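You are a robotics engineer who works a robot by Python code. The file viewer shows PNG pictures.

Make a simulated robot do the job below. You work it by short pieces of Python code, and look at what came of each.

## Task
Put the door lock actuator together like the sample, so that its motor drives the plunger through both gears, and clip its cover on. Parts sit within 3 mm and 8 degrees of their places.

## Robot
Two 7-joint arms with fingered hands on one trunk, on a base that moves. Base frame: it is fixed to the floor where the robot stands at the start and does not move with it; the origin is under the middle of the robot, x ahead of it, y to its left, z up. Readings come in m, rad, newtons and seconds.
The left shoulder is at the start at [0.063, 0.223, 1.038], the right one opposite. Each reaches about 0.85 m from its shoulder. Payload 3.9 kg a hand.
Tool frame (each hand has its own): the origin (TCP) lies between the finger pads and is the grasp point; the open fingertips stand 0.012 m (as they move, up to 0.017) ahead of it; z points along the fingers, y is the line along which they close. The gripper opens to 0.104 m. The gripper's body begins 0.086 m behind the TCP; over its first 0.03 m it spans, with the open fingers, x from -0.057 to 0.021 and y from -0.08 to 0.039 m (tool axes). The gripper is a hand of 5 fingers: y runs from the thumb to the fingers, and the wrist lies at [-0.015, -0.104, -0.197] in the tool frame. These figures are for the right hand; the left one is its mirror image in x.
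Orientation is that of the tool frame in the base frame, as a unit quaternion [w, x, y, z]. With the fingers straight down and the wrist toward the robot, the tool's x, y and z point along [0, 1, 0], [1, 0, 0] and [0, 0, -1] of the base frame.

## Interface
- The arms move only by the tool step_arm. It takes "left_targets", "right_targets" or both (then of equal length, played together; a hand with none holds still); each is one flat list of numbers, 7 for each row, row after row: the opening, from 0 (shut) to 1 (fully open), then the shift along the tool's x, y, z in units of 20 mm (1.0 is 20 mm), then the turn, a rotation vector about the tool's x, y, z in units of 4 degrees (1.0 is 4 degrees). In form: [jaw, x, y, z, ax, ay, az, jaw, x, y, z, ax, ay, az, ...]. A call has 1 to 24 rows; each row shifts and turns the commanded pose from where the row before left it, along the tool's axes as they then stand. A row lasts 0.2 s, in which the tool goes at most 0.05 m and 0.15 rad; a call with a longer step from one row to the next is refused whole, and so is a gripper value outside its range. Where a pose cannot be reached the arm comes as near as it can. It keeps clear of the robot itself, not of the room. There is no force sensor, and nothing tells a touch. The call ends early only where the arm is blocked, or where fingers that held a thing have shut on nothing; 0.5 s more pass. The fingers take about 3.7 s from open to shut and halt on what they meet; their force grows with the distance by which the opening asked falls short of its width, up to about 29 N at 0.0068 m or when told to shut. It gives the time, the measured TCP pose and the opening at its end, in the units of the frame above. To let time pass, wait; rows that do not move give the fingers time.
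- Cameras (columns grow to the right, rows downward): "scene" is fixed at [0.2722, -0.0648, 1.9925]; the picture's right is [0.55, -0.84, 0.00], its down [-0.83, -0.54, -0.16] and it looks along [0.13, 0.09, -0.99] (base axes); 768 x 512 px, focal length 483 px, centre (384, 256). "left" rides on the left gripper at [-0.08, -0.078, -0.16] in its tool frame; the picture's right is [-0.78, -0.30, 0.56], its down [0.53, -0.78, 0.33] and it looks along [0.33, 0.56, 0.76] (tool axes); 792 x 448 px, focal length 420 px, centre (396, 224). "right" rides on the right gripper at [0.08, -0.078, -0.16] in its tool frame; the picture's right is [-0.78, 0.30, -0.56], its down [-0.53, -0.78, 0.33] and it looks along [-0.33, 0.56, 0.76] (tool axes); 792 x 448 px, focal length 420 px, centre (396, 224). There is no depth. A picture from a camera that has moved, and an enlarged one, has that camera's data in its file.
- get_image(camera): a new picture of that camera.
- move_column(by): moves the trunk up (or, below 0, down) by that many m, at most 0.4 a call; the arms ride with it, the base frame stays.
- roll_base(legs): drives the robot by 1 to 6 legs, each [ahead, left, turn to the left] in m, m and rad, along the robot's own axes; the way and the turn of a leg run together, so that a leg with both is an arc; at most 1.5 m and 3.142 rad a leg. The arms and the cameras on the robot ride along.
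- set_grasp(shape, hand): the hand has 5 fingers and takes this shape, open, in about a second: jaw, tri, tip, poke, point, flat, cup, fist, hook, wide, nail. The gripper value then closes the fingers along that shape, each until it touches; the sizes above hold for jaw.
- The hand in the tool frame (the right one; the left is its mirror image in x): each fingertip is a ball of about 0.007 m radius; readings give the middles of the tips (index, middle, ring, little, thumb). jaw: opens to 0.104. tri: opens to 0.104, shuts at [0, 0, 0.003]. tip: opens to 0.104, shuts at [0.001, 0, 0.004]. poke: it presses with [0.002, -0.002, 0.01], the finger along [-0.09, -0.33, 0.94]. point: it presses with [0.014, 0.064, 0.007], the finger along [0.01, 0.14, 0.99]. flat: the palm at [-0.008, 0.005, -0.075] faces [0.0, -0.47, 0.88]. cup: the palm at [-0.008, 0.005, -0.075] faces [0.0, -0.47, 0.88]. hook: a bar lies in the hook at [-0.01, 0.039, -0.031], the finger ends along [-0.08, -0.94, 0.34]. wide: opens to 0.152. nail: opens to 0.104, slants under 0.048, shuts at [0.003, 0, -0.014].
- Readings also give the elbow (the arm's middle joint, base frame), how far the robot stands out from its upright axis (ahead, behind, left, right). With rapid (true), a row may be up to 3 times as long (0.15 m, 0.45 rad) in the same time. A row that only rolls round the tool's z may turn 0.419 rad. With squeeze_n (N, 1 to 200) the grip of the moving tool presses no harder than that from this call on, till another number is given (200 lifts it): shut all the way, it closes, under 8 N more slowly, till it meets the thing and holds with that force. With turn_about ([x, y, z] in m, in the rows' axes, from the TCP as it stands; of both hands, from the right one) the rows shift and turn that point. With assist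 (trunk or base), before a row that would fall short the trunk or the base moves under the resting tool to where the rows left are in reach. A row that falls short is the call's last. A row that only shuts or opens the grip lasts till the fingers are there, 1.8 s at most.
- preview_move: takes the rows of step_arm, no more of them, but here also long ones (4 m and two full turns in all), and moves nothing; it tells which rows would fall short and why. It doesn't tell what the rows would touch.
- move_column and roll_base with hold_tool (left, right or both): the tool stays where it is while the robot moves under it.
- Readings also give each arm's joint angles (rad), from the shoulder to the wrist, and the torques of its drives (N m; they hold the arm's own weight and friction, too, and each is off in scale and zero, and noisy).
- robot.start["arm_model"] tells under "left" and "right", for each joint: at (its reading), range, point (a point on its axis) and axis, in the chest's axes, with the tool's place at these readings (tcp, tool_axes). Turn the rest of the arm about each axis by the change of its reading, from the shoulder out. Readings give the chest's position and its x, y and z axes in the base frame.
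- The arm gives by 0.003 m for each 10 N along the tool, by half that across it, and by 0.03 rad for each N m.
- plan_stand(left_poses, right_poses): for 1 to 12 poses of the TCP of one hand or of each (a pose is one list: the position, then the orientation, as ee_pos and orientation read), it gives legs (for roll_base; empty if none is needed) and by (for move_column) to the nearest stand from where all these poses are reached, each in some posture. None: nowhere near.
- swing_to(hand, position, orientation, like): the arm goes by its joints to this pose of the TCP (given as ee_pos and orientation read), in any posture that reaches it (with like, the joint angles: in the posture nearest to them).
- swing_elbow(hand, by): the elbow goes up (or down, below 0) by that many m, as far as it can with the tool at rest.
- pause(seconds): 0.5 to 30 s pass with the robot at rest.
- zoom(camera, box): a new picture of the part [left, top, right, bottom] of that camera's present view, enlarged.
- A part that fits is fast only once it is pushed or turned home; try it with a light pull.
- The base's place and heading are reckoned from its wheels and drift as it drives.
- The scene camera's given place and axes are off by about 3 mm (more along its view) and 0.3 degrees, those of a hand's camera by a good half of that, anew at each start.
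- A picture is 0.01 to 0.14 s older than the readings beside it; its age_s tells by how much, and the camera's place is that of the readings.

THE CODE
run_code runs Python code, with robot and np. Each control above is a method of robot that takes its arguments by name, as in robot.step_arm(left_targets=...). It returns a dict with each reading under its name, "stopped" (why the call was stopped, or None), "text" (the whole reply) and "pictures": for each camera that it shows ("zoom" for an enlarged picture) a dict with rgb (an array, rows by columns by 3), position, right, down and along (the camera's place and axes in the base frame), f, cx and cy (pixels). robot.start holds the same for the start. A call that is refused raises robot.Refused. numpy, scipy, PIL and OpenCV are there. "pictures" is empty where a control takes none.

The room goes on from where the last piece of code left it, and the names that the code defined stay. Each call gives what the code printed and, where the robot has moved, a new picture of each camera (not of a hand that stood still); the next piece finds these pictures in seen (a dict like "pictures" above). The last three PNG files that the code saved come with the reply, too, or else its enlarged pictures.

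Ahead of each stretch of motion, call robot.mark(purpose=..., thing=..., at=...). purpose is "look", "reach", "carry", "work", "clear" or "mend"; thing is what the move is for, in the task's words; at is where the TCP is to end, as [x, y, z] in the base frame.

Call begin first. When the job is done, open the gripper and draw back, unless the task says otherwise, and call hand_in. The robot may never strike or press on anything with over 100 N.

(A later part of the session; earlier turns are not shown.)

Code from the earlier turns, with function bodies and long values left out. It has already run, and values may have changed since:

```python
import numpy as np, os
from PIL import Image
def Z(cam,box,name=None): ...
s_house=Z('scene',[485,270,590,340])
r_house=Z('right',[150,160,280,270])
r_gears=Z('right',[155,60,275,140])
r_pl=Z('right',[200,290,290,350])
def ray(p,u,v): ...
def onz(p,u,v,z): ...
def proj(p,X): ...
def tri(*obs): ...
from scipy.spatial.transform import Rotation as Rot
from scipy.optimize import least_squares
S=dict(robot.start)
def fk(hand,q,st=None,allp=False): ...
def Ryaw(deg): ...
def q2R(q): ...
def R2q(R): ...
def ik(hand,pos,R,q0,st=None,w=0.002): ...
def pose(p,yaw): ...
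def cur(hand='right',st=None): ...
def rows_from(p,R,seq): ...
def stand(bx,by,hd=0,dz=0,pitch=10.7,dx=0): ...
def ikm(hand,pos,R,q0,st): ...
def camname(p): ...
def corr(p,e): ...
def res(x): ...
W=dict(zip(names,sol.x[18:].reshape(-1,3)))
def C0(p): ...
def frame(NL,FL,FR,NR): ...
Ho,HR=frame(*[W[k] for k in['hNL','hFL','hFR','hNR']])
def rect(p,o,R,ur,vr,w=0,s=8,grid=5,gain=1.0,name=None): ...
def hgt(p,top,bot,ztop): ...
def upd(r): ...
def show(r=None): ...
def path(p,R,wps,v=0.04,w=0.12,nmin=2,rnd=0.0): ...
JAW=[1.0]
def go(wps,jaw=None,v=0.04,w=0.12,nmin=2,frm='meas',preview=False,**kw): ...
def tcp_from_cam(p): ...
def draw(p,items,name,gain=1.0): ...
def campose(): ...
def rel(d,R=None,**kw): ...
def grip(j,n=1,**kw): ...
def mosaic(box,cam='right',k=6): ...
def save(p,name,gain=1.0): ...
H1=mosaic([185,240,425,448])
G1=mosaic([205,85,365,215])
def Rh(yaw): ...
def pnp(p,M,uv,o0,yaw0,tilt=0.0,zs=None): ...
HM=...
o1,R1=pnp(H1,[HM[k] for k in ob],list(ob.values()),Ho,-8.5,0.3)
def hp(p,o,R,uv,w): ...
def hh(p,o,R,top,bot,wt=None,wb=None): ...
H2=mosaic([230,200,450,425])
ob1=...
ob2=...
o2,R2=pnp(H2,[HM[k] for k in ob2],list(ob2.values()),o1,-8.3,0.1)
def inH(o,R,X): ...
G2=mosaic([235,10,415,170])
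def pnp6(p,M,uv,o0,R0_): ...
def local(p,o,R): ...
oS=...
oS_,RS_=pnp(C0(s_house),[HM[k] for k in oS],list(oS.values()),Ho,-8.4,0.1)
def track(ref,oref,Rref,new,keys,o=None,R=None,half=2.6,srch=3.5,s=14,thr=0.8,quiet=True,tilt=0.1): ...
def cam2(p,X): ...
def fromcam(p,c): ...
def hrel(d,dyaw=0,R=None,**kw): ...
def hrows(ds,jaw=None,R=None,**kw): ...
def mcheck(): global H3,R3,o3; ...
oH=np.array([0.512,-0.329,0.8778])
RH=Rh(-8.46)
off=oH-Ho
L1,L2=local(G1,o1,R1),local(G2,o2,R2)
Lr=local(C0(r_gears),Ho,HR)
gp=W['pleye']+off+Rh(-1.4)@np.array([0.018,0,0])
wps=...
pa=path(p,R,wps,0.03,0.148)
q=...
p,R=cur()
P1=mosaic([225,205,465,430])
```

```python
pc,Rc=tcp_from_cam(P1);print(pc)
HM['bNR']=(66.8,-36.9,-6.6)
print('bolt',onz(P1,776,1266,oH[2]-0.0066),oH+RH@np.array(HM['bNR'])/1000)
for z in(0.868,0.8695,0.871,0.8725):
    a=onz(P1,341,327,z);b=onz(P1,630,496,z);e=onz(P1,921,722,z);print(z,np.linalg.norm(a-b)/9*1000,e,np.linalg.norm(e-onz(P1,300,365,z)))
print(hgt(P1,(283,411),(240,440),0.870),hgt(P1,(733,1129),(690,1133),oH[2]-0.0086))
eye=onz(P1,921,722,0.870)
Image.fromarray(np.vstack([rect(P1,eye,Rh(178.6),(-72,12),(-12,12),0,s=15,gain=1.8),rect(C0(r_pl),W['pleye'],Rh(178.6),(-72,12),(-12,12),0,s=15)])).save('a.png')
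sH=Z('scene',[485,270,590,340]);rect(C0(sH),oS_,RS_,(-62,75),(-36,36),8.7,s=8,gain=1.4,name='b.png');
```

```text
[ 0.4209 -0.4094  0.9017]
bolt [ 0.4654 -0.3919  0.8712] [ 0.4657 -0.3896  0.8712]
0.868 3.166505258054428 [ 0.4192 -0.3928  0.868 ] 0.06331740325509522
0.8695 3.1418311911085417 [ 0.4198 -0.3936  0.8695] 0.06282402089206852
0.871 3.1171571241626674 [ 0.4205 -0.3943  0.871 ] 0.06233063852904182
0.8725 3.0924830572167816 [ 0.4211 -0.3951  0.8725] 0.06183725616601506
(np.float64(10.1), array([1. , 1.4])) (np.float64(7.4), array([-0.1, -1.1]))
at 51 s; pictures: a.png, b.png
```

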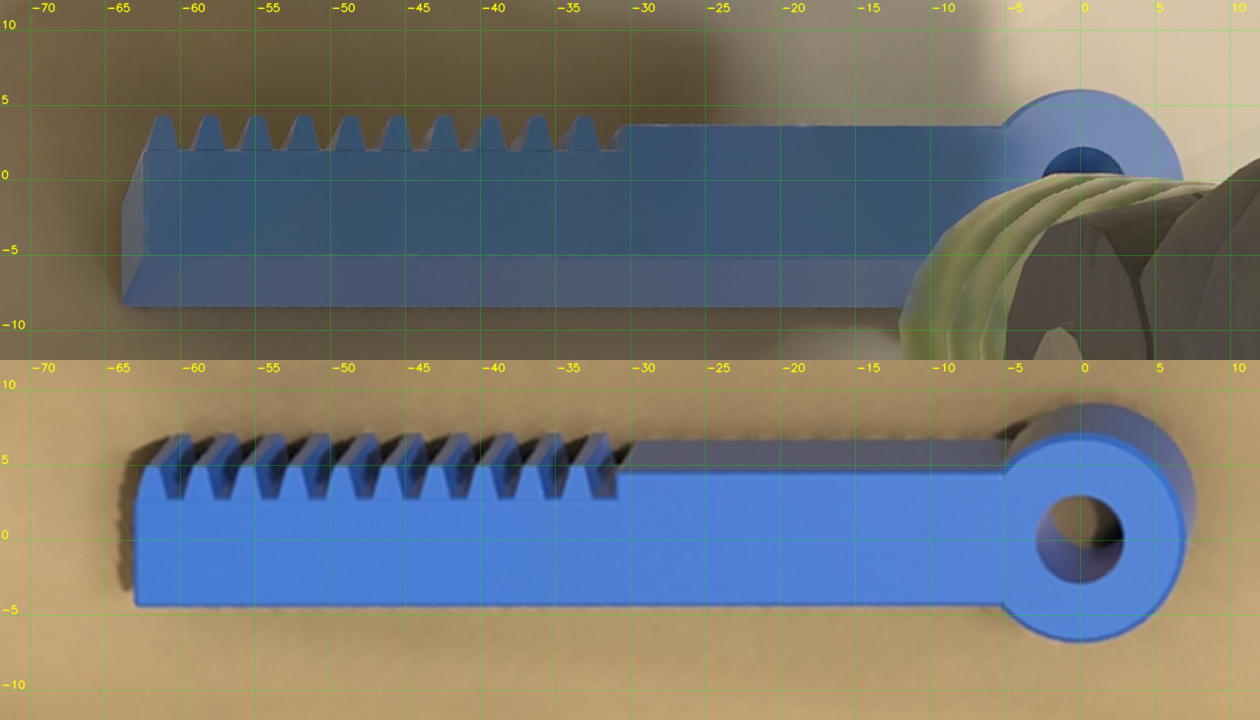

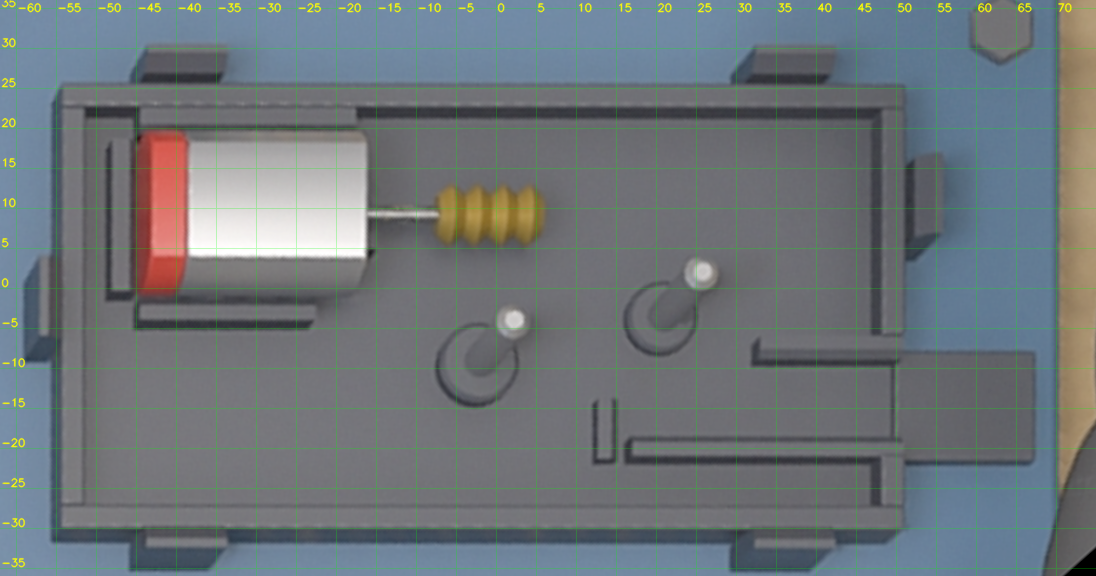

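```python
p,R=cur()
seq=[(0.21,p+[-0.0008,-0.0006,-0.013],Ryaw(178.6)),(0.21,p+[-0.0008,-0.0006,-0.024],Ryaw(178.6)),(0.21,p+[-0.0008,-0.0006,-0.0283],Ryaw(178.6))]
r=upd(robot.step_arm(right_targets=rows_from(p,R,seq)));JAW[0]=0.21;show()
P2=mosaic([265,205,465,415]);save(P2,'a.png',1.5);pc,Rc=tcp_from_cam(P2);print(pc)
rect(P2,np.array([eye[0],eye[1],0.8693]),Rh(178.6),(-72,12),(-20,20),0,s=15,gain=1.8,name='b.png');
```

```text
t 52.2 stopped None tcp [ 0.4194 -0.411   0.8732] ypr [178.7   -0.08   0.08] w 0.0214
  tips [[0.0001, 0.0176, 0.0043], [-0.0082, -0.0033, -0.0484], [-0.0252, -0.0074, -0.0551], [-0.0364, -0.0077, -0.0624], [-0.0002, -0.0184, 0.0027]]
  q [1.445, 1.265, -1.899, 1.567, 1.728, -1.73, -2.834] elbow [0.26, -0.4607, 1.2082] tau [9.21, 1.07, 5.27, -0.26, 0.18, -0.6, -0.1]
[ 0.4205 -0.4097  0.874 ]
at 52 s; pictures: scene, right, a.png, b.png
```

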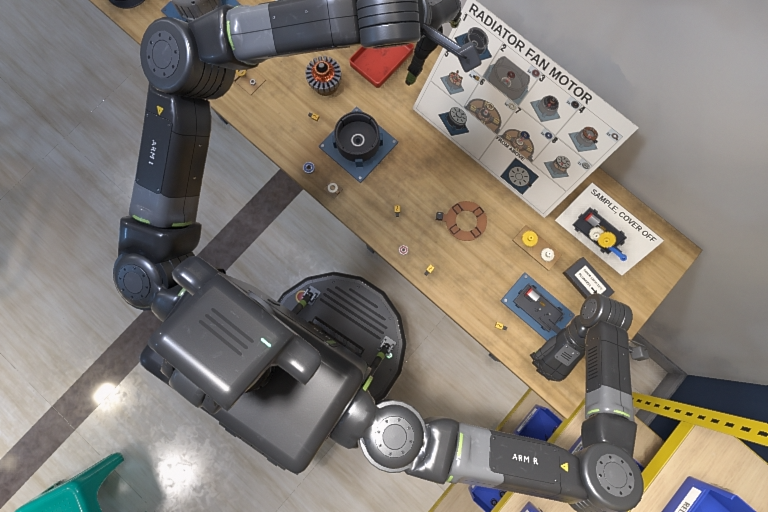

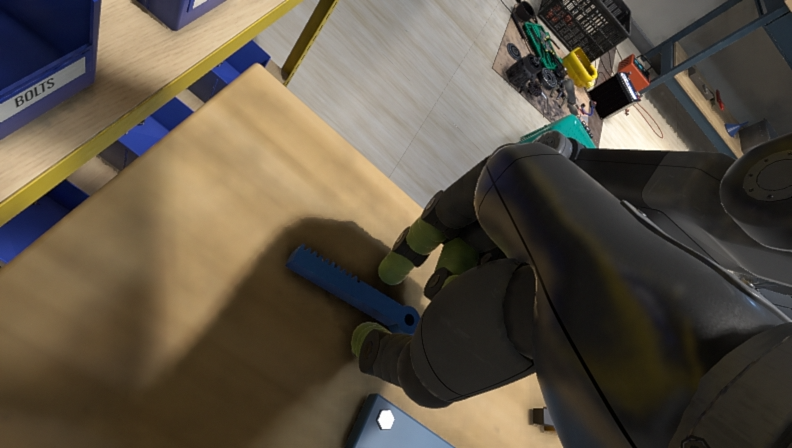

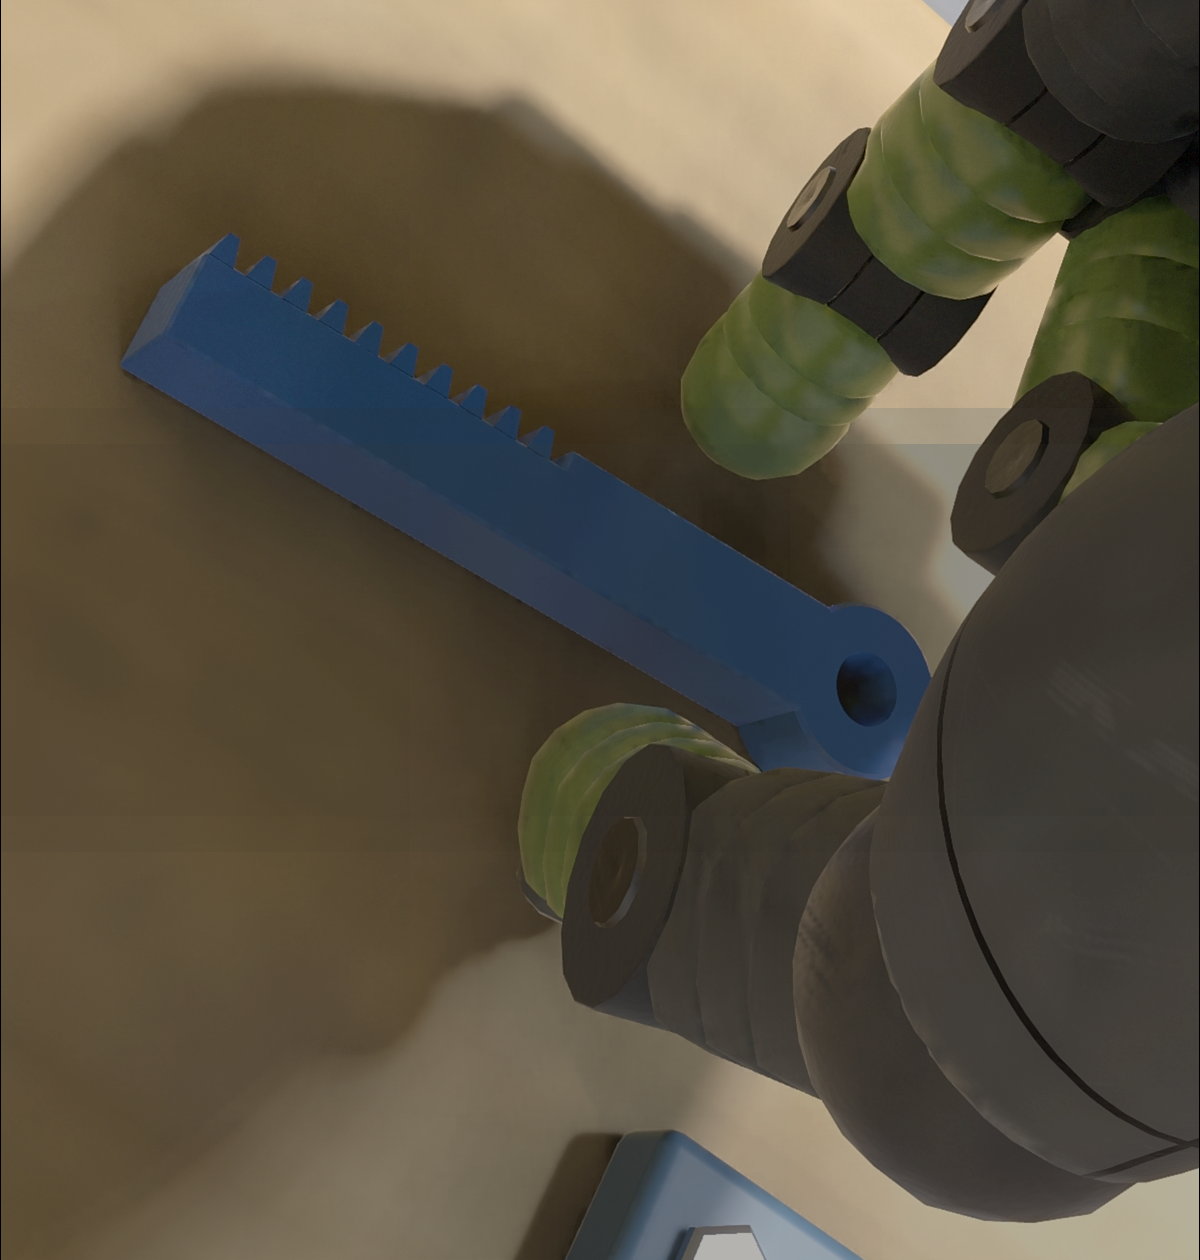

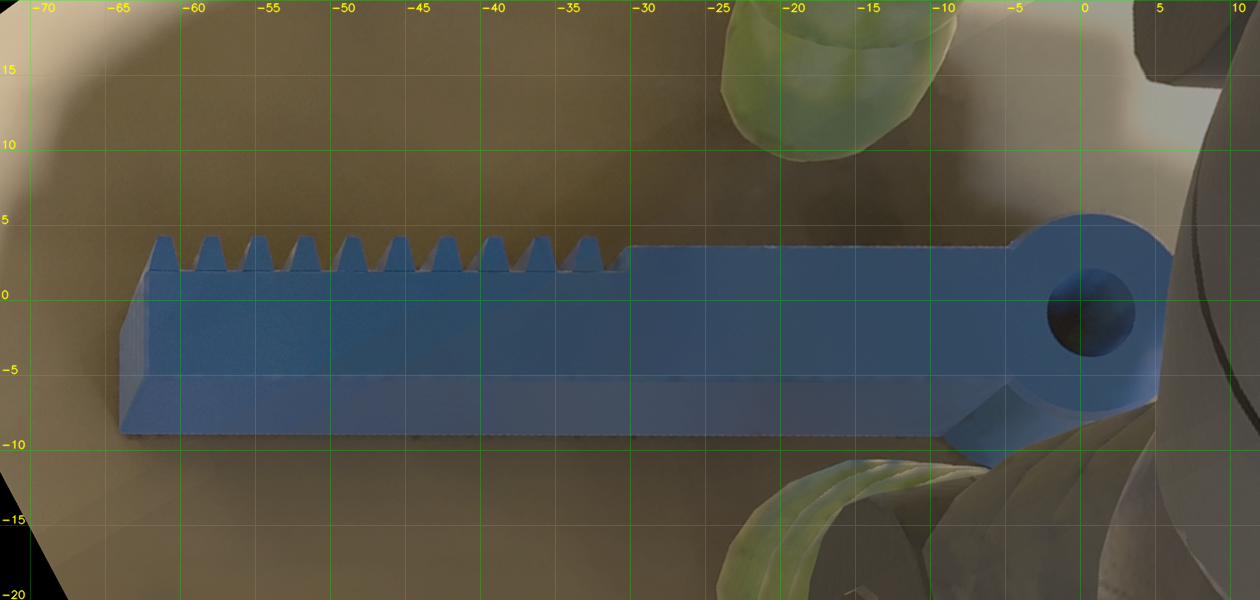

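```python
hrows([(0,0,-1.5),(0,0,0)])
print(campose()[0])
grip(0.0,squeeze_n=6)
P3=mosaic([265,205,465,415]);save(P3,'a.png',1.5);pc,Rc=tcp_from_cam(P3);print(pc)
rect(P3,np.array([eye[0],eye[1],0.8693]),Rh(178.6),(-72,12),(-20,20),0,s=15,gain=1.8,name='b.png');
```

```text
t 52.7 stopped None tcp [ 0.4204 -0.4098  0.8722] ypr [178.7   -0.08   0.08] w 0.0214
  tips [[0.0001, 0.0176, 0.0043], [-0.0082, -0.0033, -0.0484], [-0.0252, -0.0074, -0.0551], [-0.0364, -0.0077, -0.0624], [-0.0002, -0.0184, 0.0027]]
  q [1.442, 1.264, -1.899, 1.562, 1.728, -1.726, -2.836] elbow [0.2616, -0.4615, 1.2055] tau [9.8, 1.24, 4.94, -0.17, 0.14, -0.69, -0.07]
[ 0.4203 -0.4098  0.873 ]
t 54.3 stopped None tcp [ 0.4211 -0.4105  0.8729] ypr [178.7   0.    0. ] w 0.0001
  tips [[0.0006, 0.008, 0.0053], [-0.0073, -0.0051, -0.0526], [-0.0249, -0.0068, -0.0619], [-0.0358, -0.0074, -0.066], [-0.0003, -0.0113, 0.003]]
  q [1.443, 1.264, -1.899, 1.562, 1.728, -1.728, -2.836] elbow [0.2616, -0.4615, 1.2055] tau [9.37, 2.01, 4.67, 0.18, 0.2, -0.48, -0.1]
[ 0.4203 -0.4096  0.8735]
at 54 s; pictures: scene, right, a.png, b.png
```

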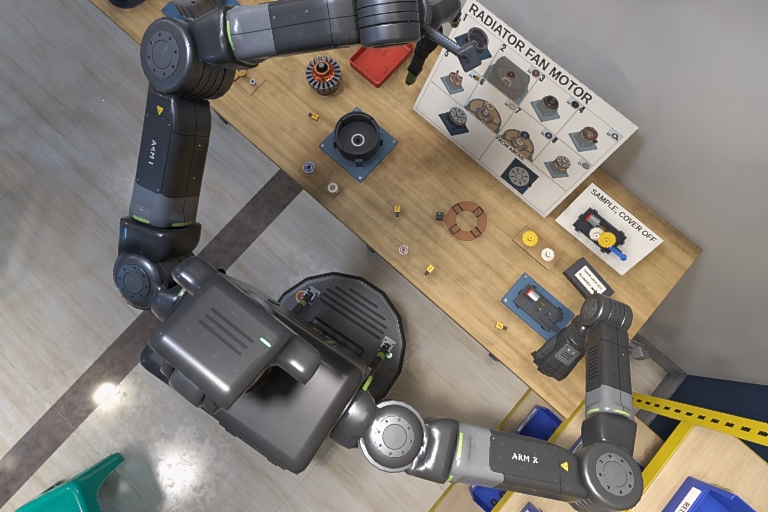

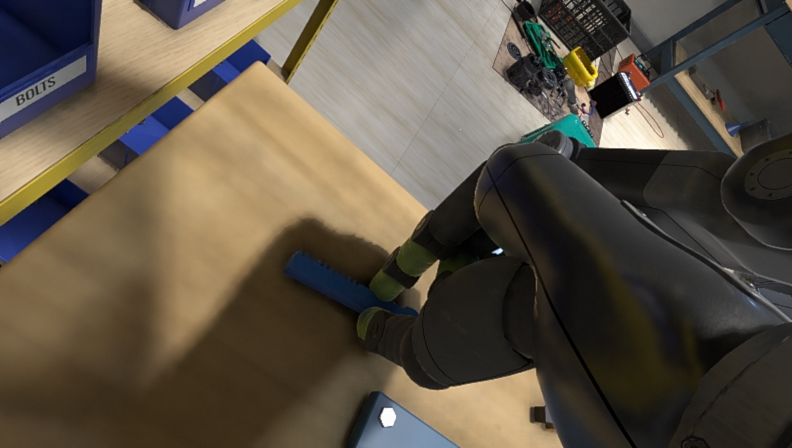

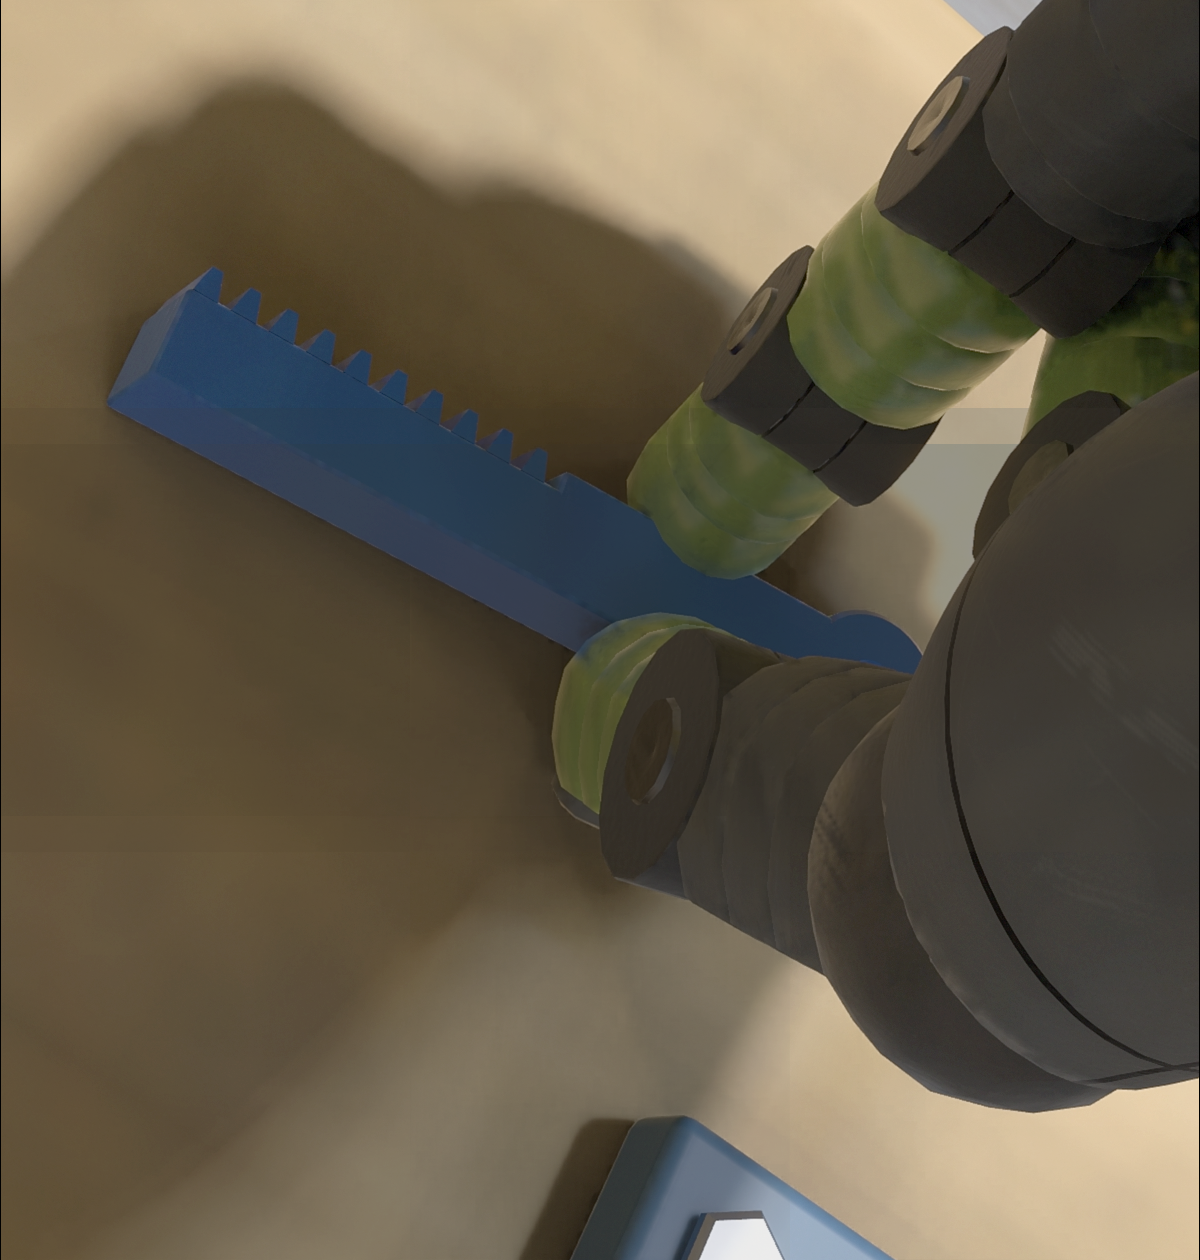

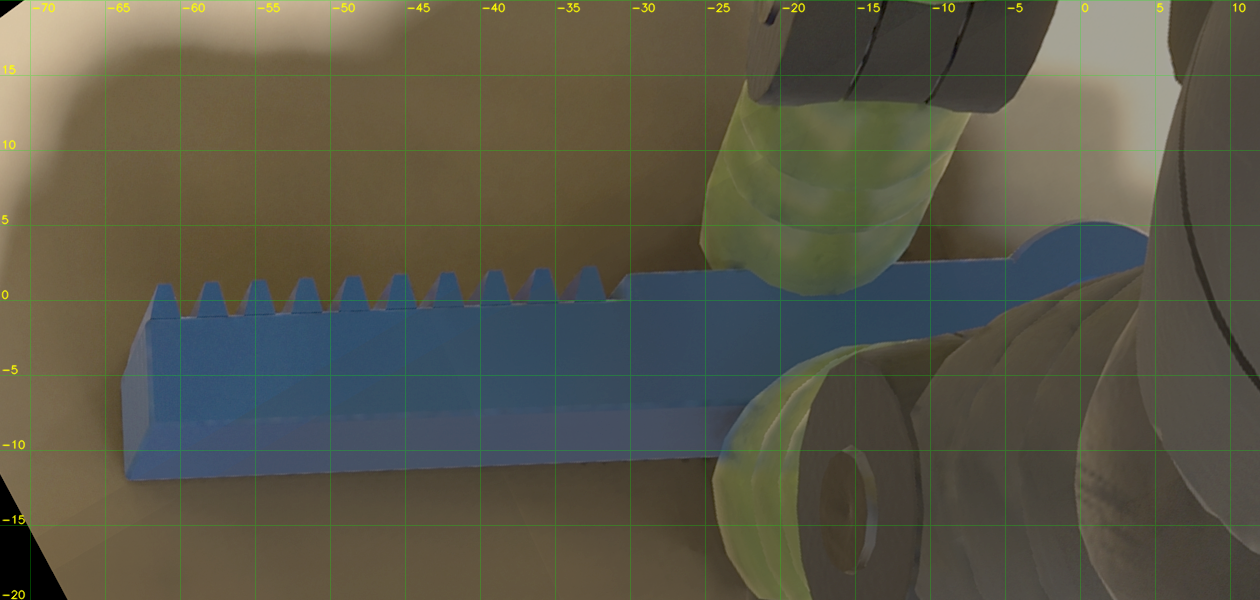

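```python
tgt=oH+RH@np.array([64.5,-11,8])/1000
robot.mark(purpose='carry',thing='plunger',at=[float(x) for x in tgt])
hrows([(0,0,4),(0,0,8)])
P4=mosaic([265,205,465,415]);pc,Rc=tcp_from_cam(P4);print(pc)
rect(P4,np.array([eye[0],eye[1],pc[2]-0.0042]),Rh(178.6),(-72,12),(-20,20),0,s=15,gain=1.8,name='b.png');
```

```text
t 55.2 stopped None tcp [ 0.4204 -0.4104  0.8848] ypr [178.7   0.    0. ] w 0.0015
  tips [[0.0025, 0.0084, 0.0034], [-0.0079, -0.0028, -0.058], [-0.0249, -0.0051, -0.0641], [-0.0373, -0.0059, -0.0702], [-0.0003, -0.0113, 0.003]]
  q [1.461, 1.279, -1.885, 1.585, 1.73, -1.758, -2.826] elbow [0.2589, -0.4622, 1.209] tau [9.25, 0.9, 5.23, -0.35, 0.23, -0.64, -0.1]
[ 0.4208 -0.4089  0.8853]
at 55 s; pictures: scene, right, b.png
```

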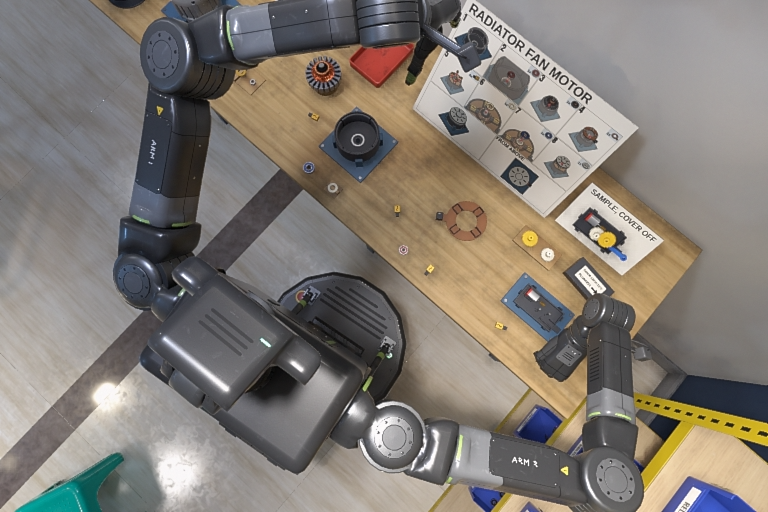

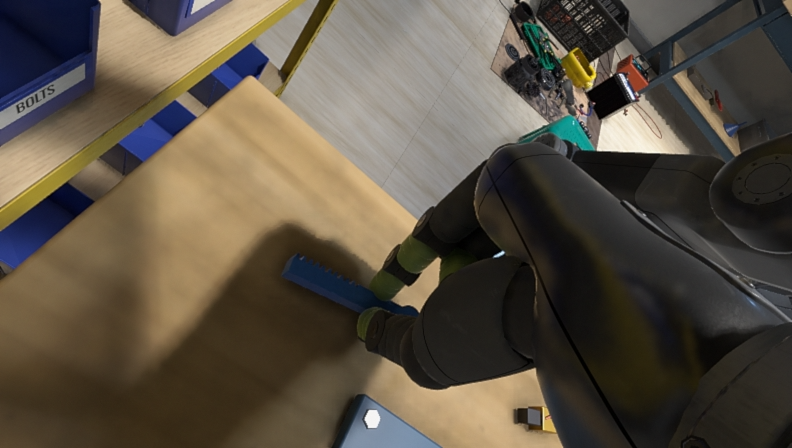

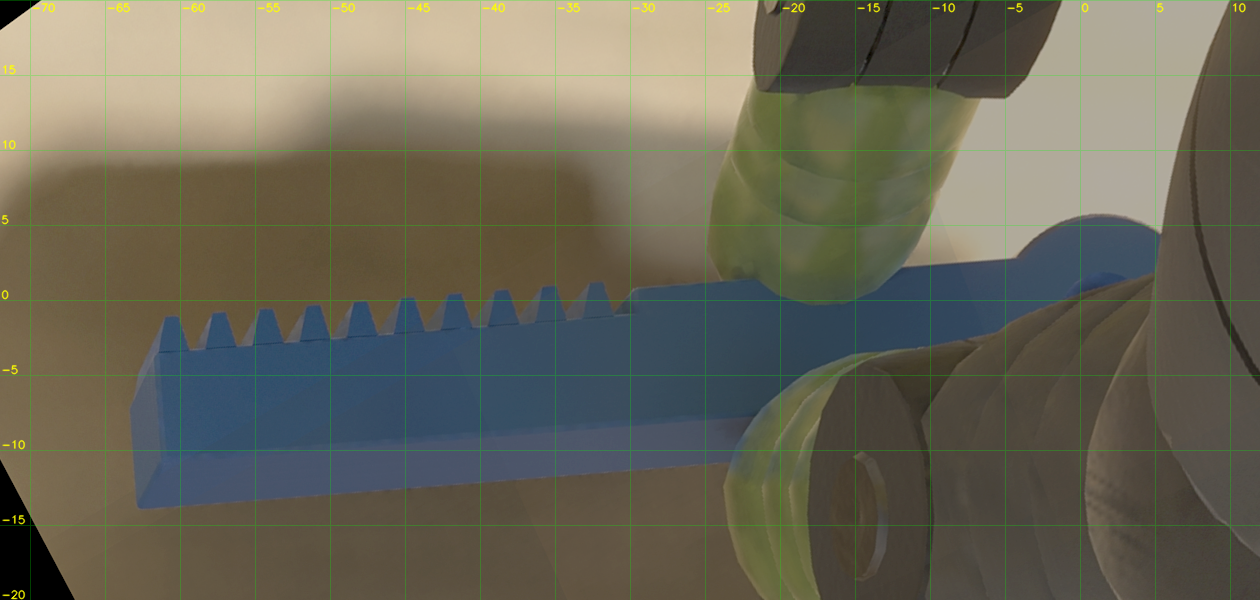

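```python
def HP(u,v,w): return oH+RH@np.array([u,v,w])/1000
p,R=cur()
r=go([([0.428,-0.405,0.897],Ryaw(120)),([0.45,-0.40,0.908],Ryaw(45)),(HP(64.5,-13,30),Ryaw(-10)),(HP(64.5,-10.5,20),Ryaw(-13))],v=0.015,w=0.148,preview=True) if 0 else None
wps=[([0.428,-0.405,0.897],Ryaw(120)),([0.45,-0.40,0.908],Ryaw(45)),(HP(64.5,-11,28),Ryaw(-13))]
pa=path(p,R,wps,0.02,0.14);print(len(pa))
rows=rows_from(p,R,[(0.0,a,b) for a,b in pa])
k=7*(len(pa)-24) if len(pa)>24 else 0
if k:
    pa=path(p,R,wps,0.02,0.149);print(len(pa));rows=rows_from(p,R,[(0.0,a,b) for a,b in pa])
print(np.abs(np.array(rows).reshape(-1,7)[:,6]).max()*np.radians(4))
r=upd(robot.step_arm(right_targets=rows));show()
P5=mosaic([160,130,440,400]);save(P5,'a.png',1.6)
```

```text
26
24
0.1480467074175582
t 60.4 stopped None tcp [ 0.4913 -0.391   0.9059] ypr [-13.23  -0.41  -0.03] w 0.0011
  tips [[0.0004, 0.0075, 0.0054], [-0.0079, -0.0028, -0.058], [-0.0251, -0.0048, -0.0651], [-0.0373, -0.0063, -0.0714], [-0.0003, -0.0113, 0.003]]
  q [1.332, 1.684, -1.785, 2.093, 0.735, -0.721, 1.058] elbow [0.1259, -0.4806, 1.2283] tau [5.16, 2.69, 5.83, 1.02, -0.57, 0.33, -0.04]
at 60 s; pictures: scene, right, a.png
```

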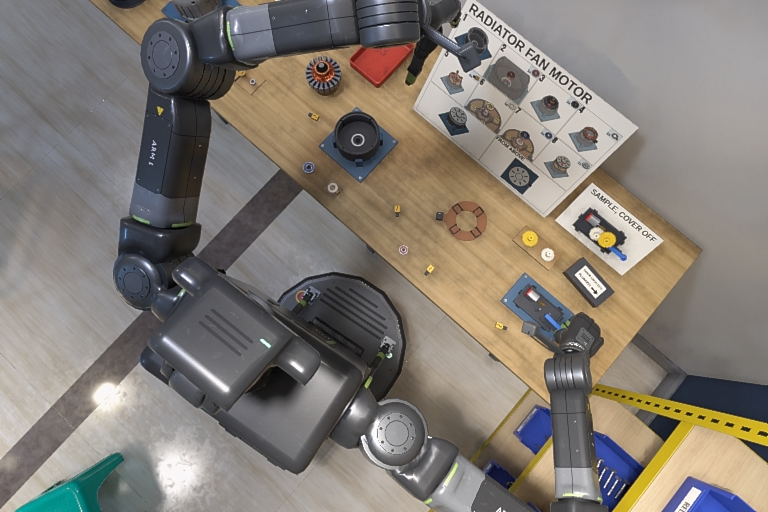

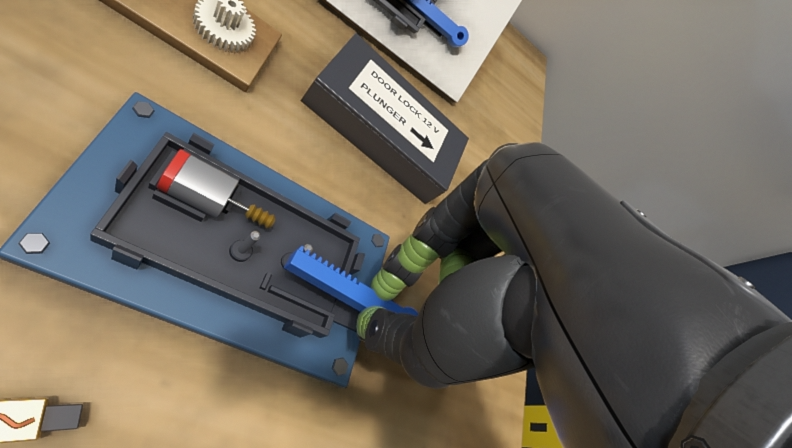

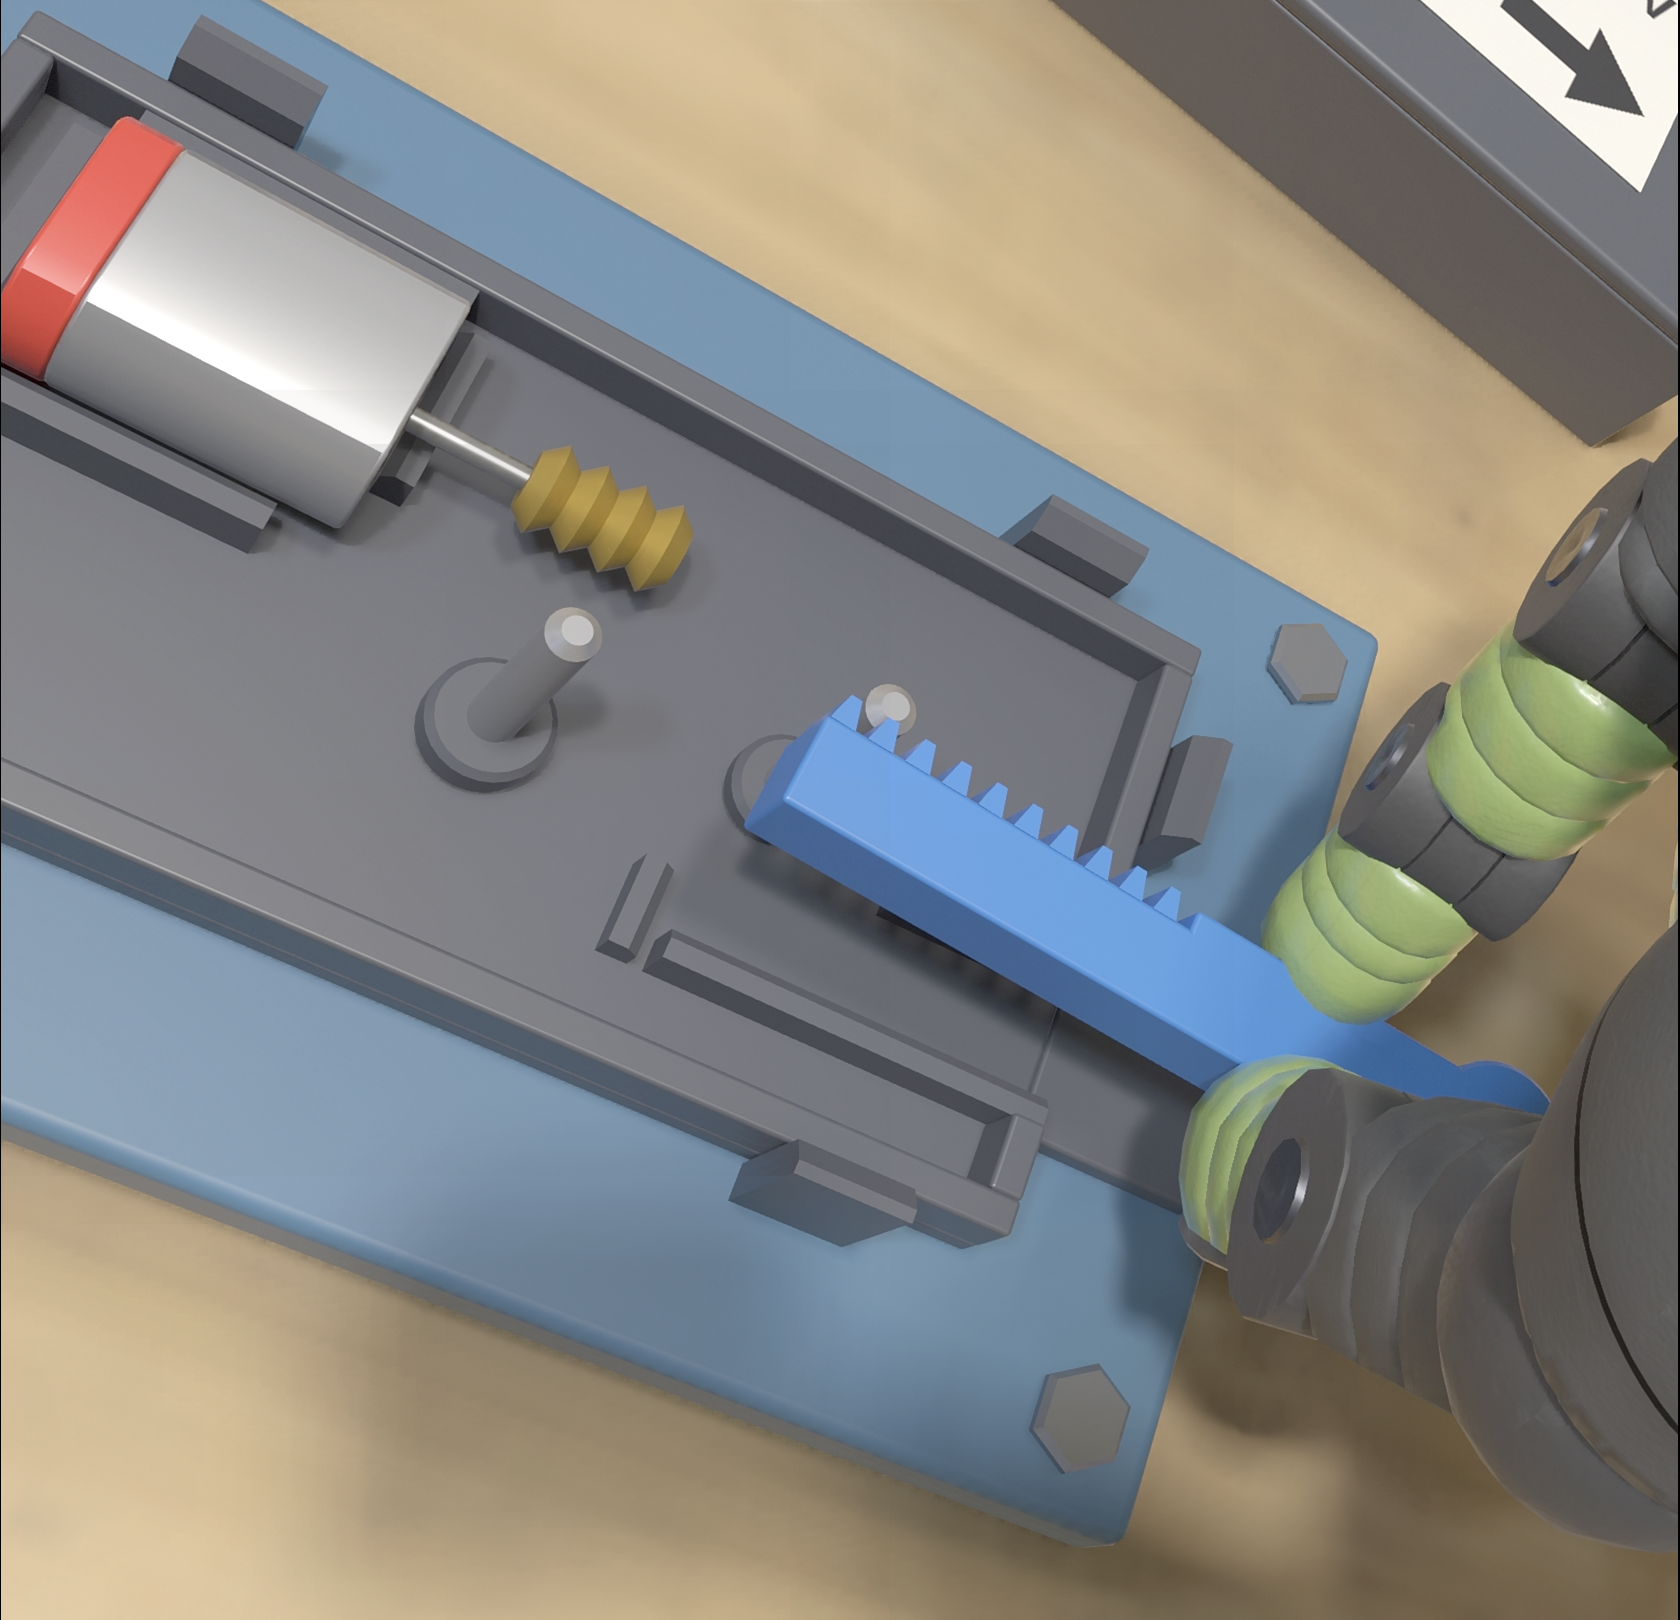

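```python
ob5={'FL':(38,10),'iFL':(54,59),'FR':(1202,651),'iFR':(1164,665),'NR':(1010,1237),'iNR':(993,1187),'p1':(577.5,630),'p2':(896,705.5),'bFR':(1312,662),'bNR':(1083,1416),'stb':(595,949),'ng0':(673,930),'ng1':(661,958),'ngb':(643,971),'nge':(1049,1103),'st1':(612,939),'cn2':(729,1199),'cf2':(1053,495)}
ob1.update({'iNR':(1228,1138),'ng1':(1001,963),'ngb':(982,964),'nge':(1264,1063),'st1':(968,949),'cn2':(1033,1141),'fg1':(1163,904),'fgb':(1141,906)})
obR={'p1':(394.5,191.5),'p2':(479.5,232.5),'bNL':(78.5,138),'bFR':(653,269.5),'NL':(158,141),'FL':(304,12),'FR':(606,255)}
oS['p2']=(473,323)
HM.update({'iNR':(50.4,-24.8,0),'ng1':(18.7,-18.6,-1.2),'ngb':(18.7,-18.6,-5.5),'nge':(53,-16.2,-1.2),'st1':(15,-18.6,-1.2),'cn2':(33,-31.4,-8.6),'cf2':(33,31.4,5)})
views=[(H1,ob1,o1,R1,1.5),(H2,ob2,o2,R2,1.5),(P5,ob5,oH,RH,1.5),(C0(r_house),obR,Ho,HR,1.0),(C0(s_house),{k:v for k,v in oS.items() if k!='NR'},oS_,RS_,1.0)]
from collections import Counter
cnt=Counter(k for v in views for k in v[1]);ks=[k for k in cnt if cnt[k]>1]
def resB(x):
    Pv=x[:30].reshape(5,6);X=x[30:].reshape(-1,3);r=[]
    for (p,ob,o,R,sg),e in zip(views,Pv):
        Rr=R@Rot.from_rotvec(e[3:]/1000).as_matrix();kk=[k for k in ob if k in ks]
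        w=np.array([2.0 if k[0] in 'pb' else 1.0 for k in kk])[:,None]
        r+=list(((proj(p,o+e[:3]/1000+X[[ks.index(k) for k in kk]]@Rr.T/1000)-[ob[k] for k in kk])*w/sg).ravel())
        r+=list(e[3:5]/3.5)
    g=lambda k:X[ks.index(k)]
    c=[g(k) for k in('FL','NL','NR','FR')]
    r+=list(np.mean(c,0)/0.001)+[(c[0][1]+c[1][1]-c[2][1]-c[3][1])/0.001,((c[2][0]+c[3][0]-c[0][0]-c[1][0])/2-105.75)/0.001]
    r+=[g(k)[2]/0.1 for k in('FL','NL','NR','FR','iFL','iNL','iNR')]
    b=np.array([g(k)[2] for k in('bFL','bNL','bFR')]);r+=list((b-b.mean())/0.03)
    r+=list(((X-np.array([HM[k] for k in ks]))/1.5).ravel())
    return np.array(r)
sB=least_squares(resB,np.r_[np.zeros(30),np.array([HM[k] for k in ks]).ravel()],loss='soft_l1')
print(sB.cost,sB.x[:30].reshape(5,6).round(2));HM0=dict(HM)
for k,X in zip(ks,sB.x[30:].reshape(-1,3)):HM[k]=tuple(X);print(k,X.round(2))
VP=[(o+e[:3]/1000,R@Rot.from_rotvec(e[3:]/1000).as_matrix()) for (p,ob,o,R,sg),e in zip(views,sB.x[:30].reshape(5,6))]
(o1,R1),(o2,R2),(o5,R5),_,(oS_,RS_)=VP
for k in ob5:
    if k not in ks:HM[k]=tuple(hp(P5,o5,R5,ob5[k],HM[k][2]))
pc,Rc=tcp_from_cam(P5);tH=inH(o5,R5,pc);print('tcp in housing',tH)
sH=Z('scene',[485,265,613,350]);wt=tH[2]-4.2
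Image.fromarray(np.vstack([rect(P5,o5,R5,(10,90),(-22,4),wt,s=15,gain=1.5),rect(C0(sH),oS_,RS_,(10,90),(-22,4),wt,s=15,gain=1.5),rect(P5,o5,R5,(10,90),(-22,4),-1.2,s=15,gain=1.5)])).save('a.png')
CV1=mosaic([295,28,475,208]);save(CV1,'b.png',1.5)
```

```text
12.358334592086026 [[ 0.01 -0.24 -0.19 -0.17 -1.75 -0.83]
 [-0.   -0.27 -0.24  0.64 -0.59 -1.38]
 [-0.2  -0.62 -0.51 -4.44  0.17 -1.95]
 [ 0.84  0.28 -1.52  0.48  0.92  1.76]
 [-0.16 -0.04  0.01  2.24  0.99 -3.11]]
bFL [-67.34  37.24  -7.09]
bNL [-67.35 -37.07  -7.09]
FL [-52.97  27.95   0.01]
NL [-52.78 -27.95  -0.  ]
NR [ 52.84 -27.95   0.  ]
p1 [-0.16 -6.54 18.98]
nr0 [-43.18   1.08  -0.99]
nr1 [-43.02  -1.32  -1.64]
nrb [-43.19  -1.46  -5.7 ]
rr0 [-46.38  21.52  -1.41]
rr1 [-43.98   1.92  -0.77]
rr2 [-46.64   1.86  -0.6 ]
rrb [-46.58   2.11  -5.79]
fr0 [-43.2   24.96  -0.11]
iFL [-50.2   24.87  -0.  ]
iNL [-50.22 -24.92  -0.  ]
ng0 [ 18.76 -16.16  -1.15]
stb [ 14.83 -18.47  -5.71]
cl [-56.43  -4.85  -9.17]
cn [-43.1  -31.39  -8.89]
iNR [ 50.13 -24.81   0.  ]
ng1 [ 18.86 -18.44  -1.43]
ngb [ 18.9  -18.48  -5.68]
nge [ 52.96 -16.14  -1.41]
st1 [ 14.93 -18.52  -1.8 ]
cn2 [ 32.79 -31.33  -8.66]
FR [52.91 27.95 -0.01]
p2 [23.06 -0.6  19.24]
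bFR [66.99 37.25 -7.09]
tcp in housing [ 63.83   -11.34    28.4126]
at 60 s; pictures: a.png, b.png
```

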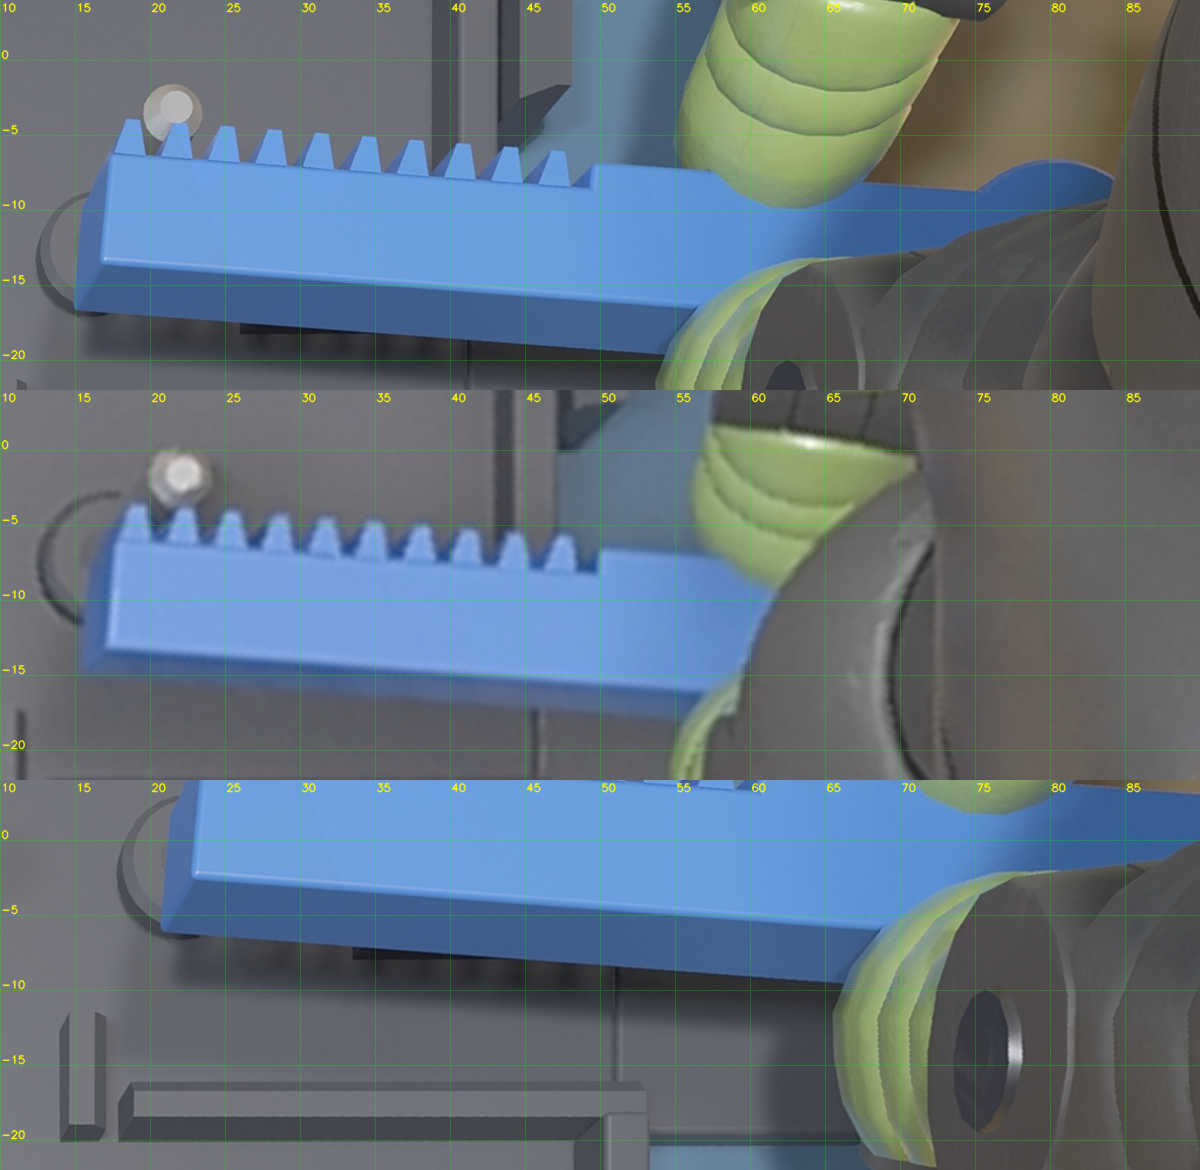

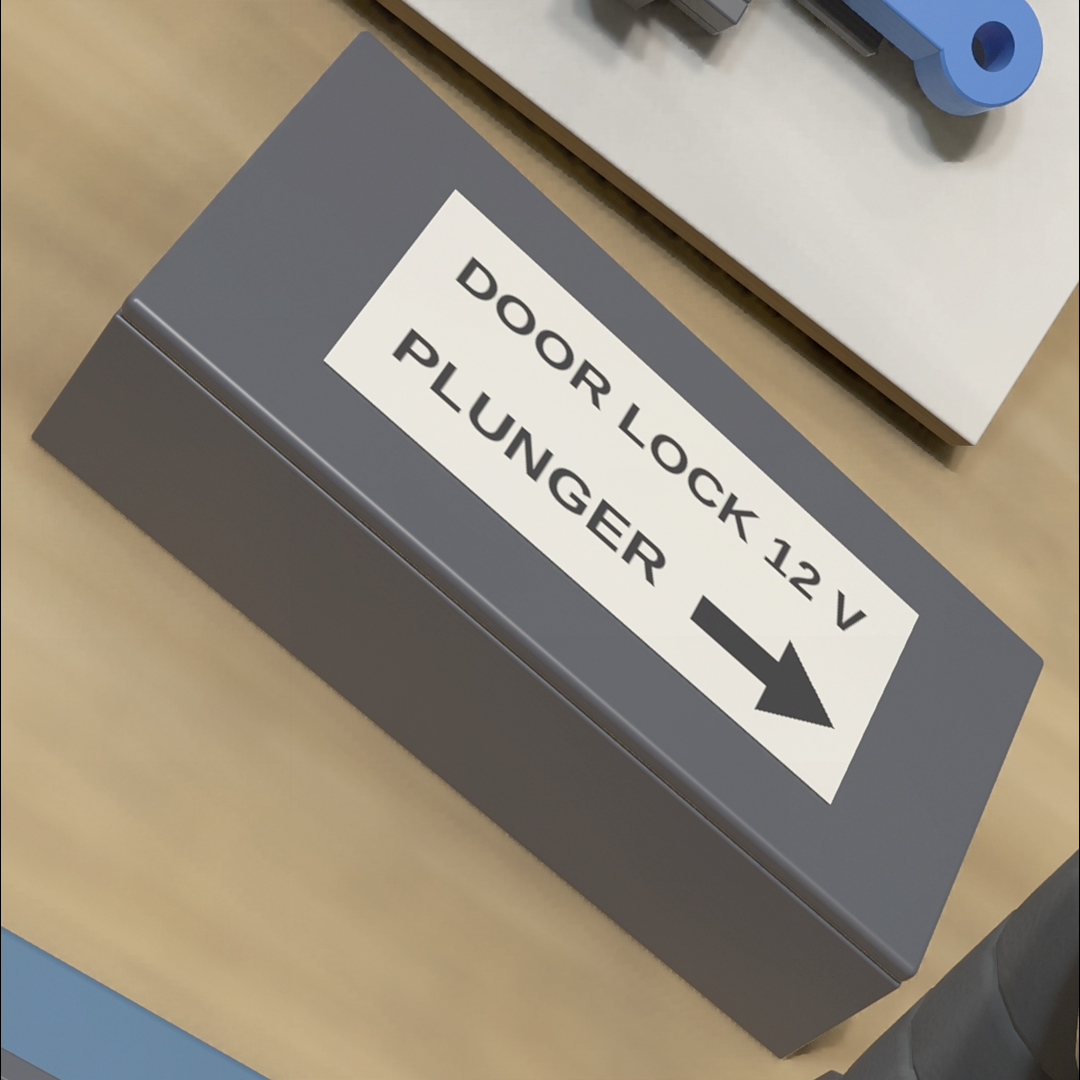

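```python
K5=['FR','iFR','NR','iNR','p1','bFR','bNR','stb','ng0','ngb','cn2','cf2','FL','iFL']
def pcheck(dw=4.2):
    global P6,o6,R6,sH
    P6=mosaic([160,120,440,400]);o6,R6=track(P5,o5,R5,P6,K5)
    tH=inH(o6,R6,tcp_from_cam(P6)[0]);print('tcp in housing',tH)
    sH=Z('scene',[485,265,613,350]);wt=tH[2]-dw if dw is not None else 3.3
    Image.fromarray(np.vstack([rect(P6,o6,R6,(10,90),(-22,4),wt,s=15,gain=1.5),rect(C0(sH),oS_+RS_@[0.0003,0.0003,0],RS_,(10,90),(-22,4),wt,s=15,gain=1.5),rect(P6,o6,R6,(10,90),(-22,4),-1.3,s=15,gain=1.5)])).save('a.png')
hrows([(0.9,0.3,-3,2.2),(0.9,0.4,-5,2.1),(0,0,-4),(0,0,-2.2),(0,0,0),(0,0,0)]);pcheck()
```

```text
t 61.7 stopped None tcp [ 0.4911 -0.394   0.8908] ypr [-9.08 -0.24  0.1 ] w 0.0011
  tips [[0.0004, 0.0075, 0.0054], [-0.0079, -0.0028, -0.058], [-0.0251, -0.0048, -0.0651], [-0.0373, -0.0063, -0.0714], [-0.0003, -0.0113, 0.003]]
  q [1.3, 1.676, -1.801, 2.046, 0.75, -0.627, 0.979] elbow [0.1319, -0.4822, 1.2296] tau [4.64, 2.98, 5.76, 0.55, -0.39, 0.55, -0.11]
track [ 0.5114 -0.3292  0.8758] [-8.55 -0.1   0.04] 9 rms 0.69
tcp in housing [ 66.445  -10.7639  14.2732]
at 62 s; pictures: scene, right, a.png
```

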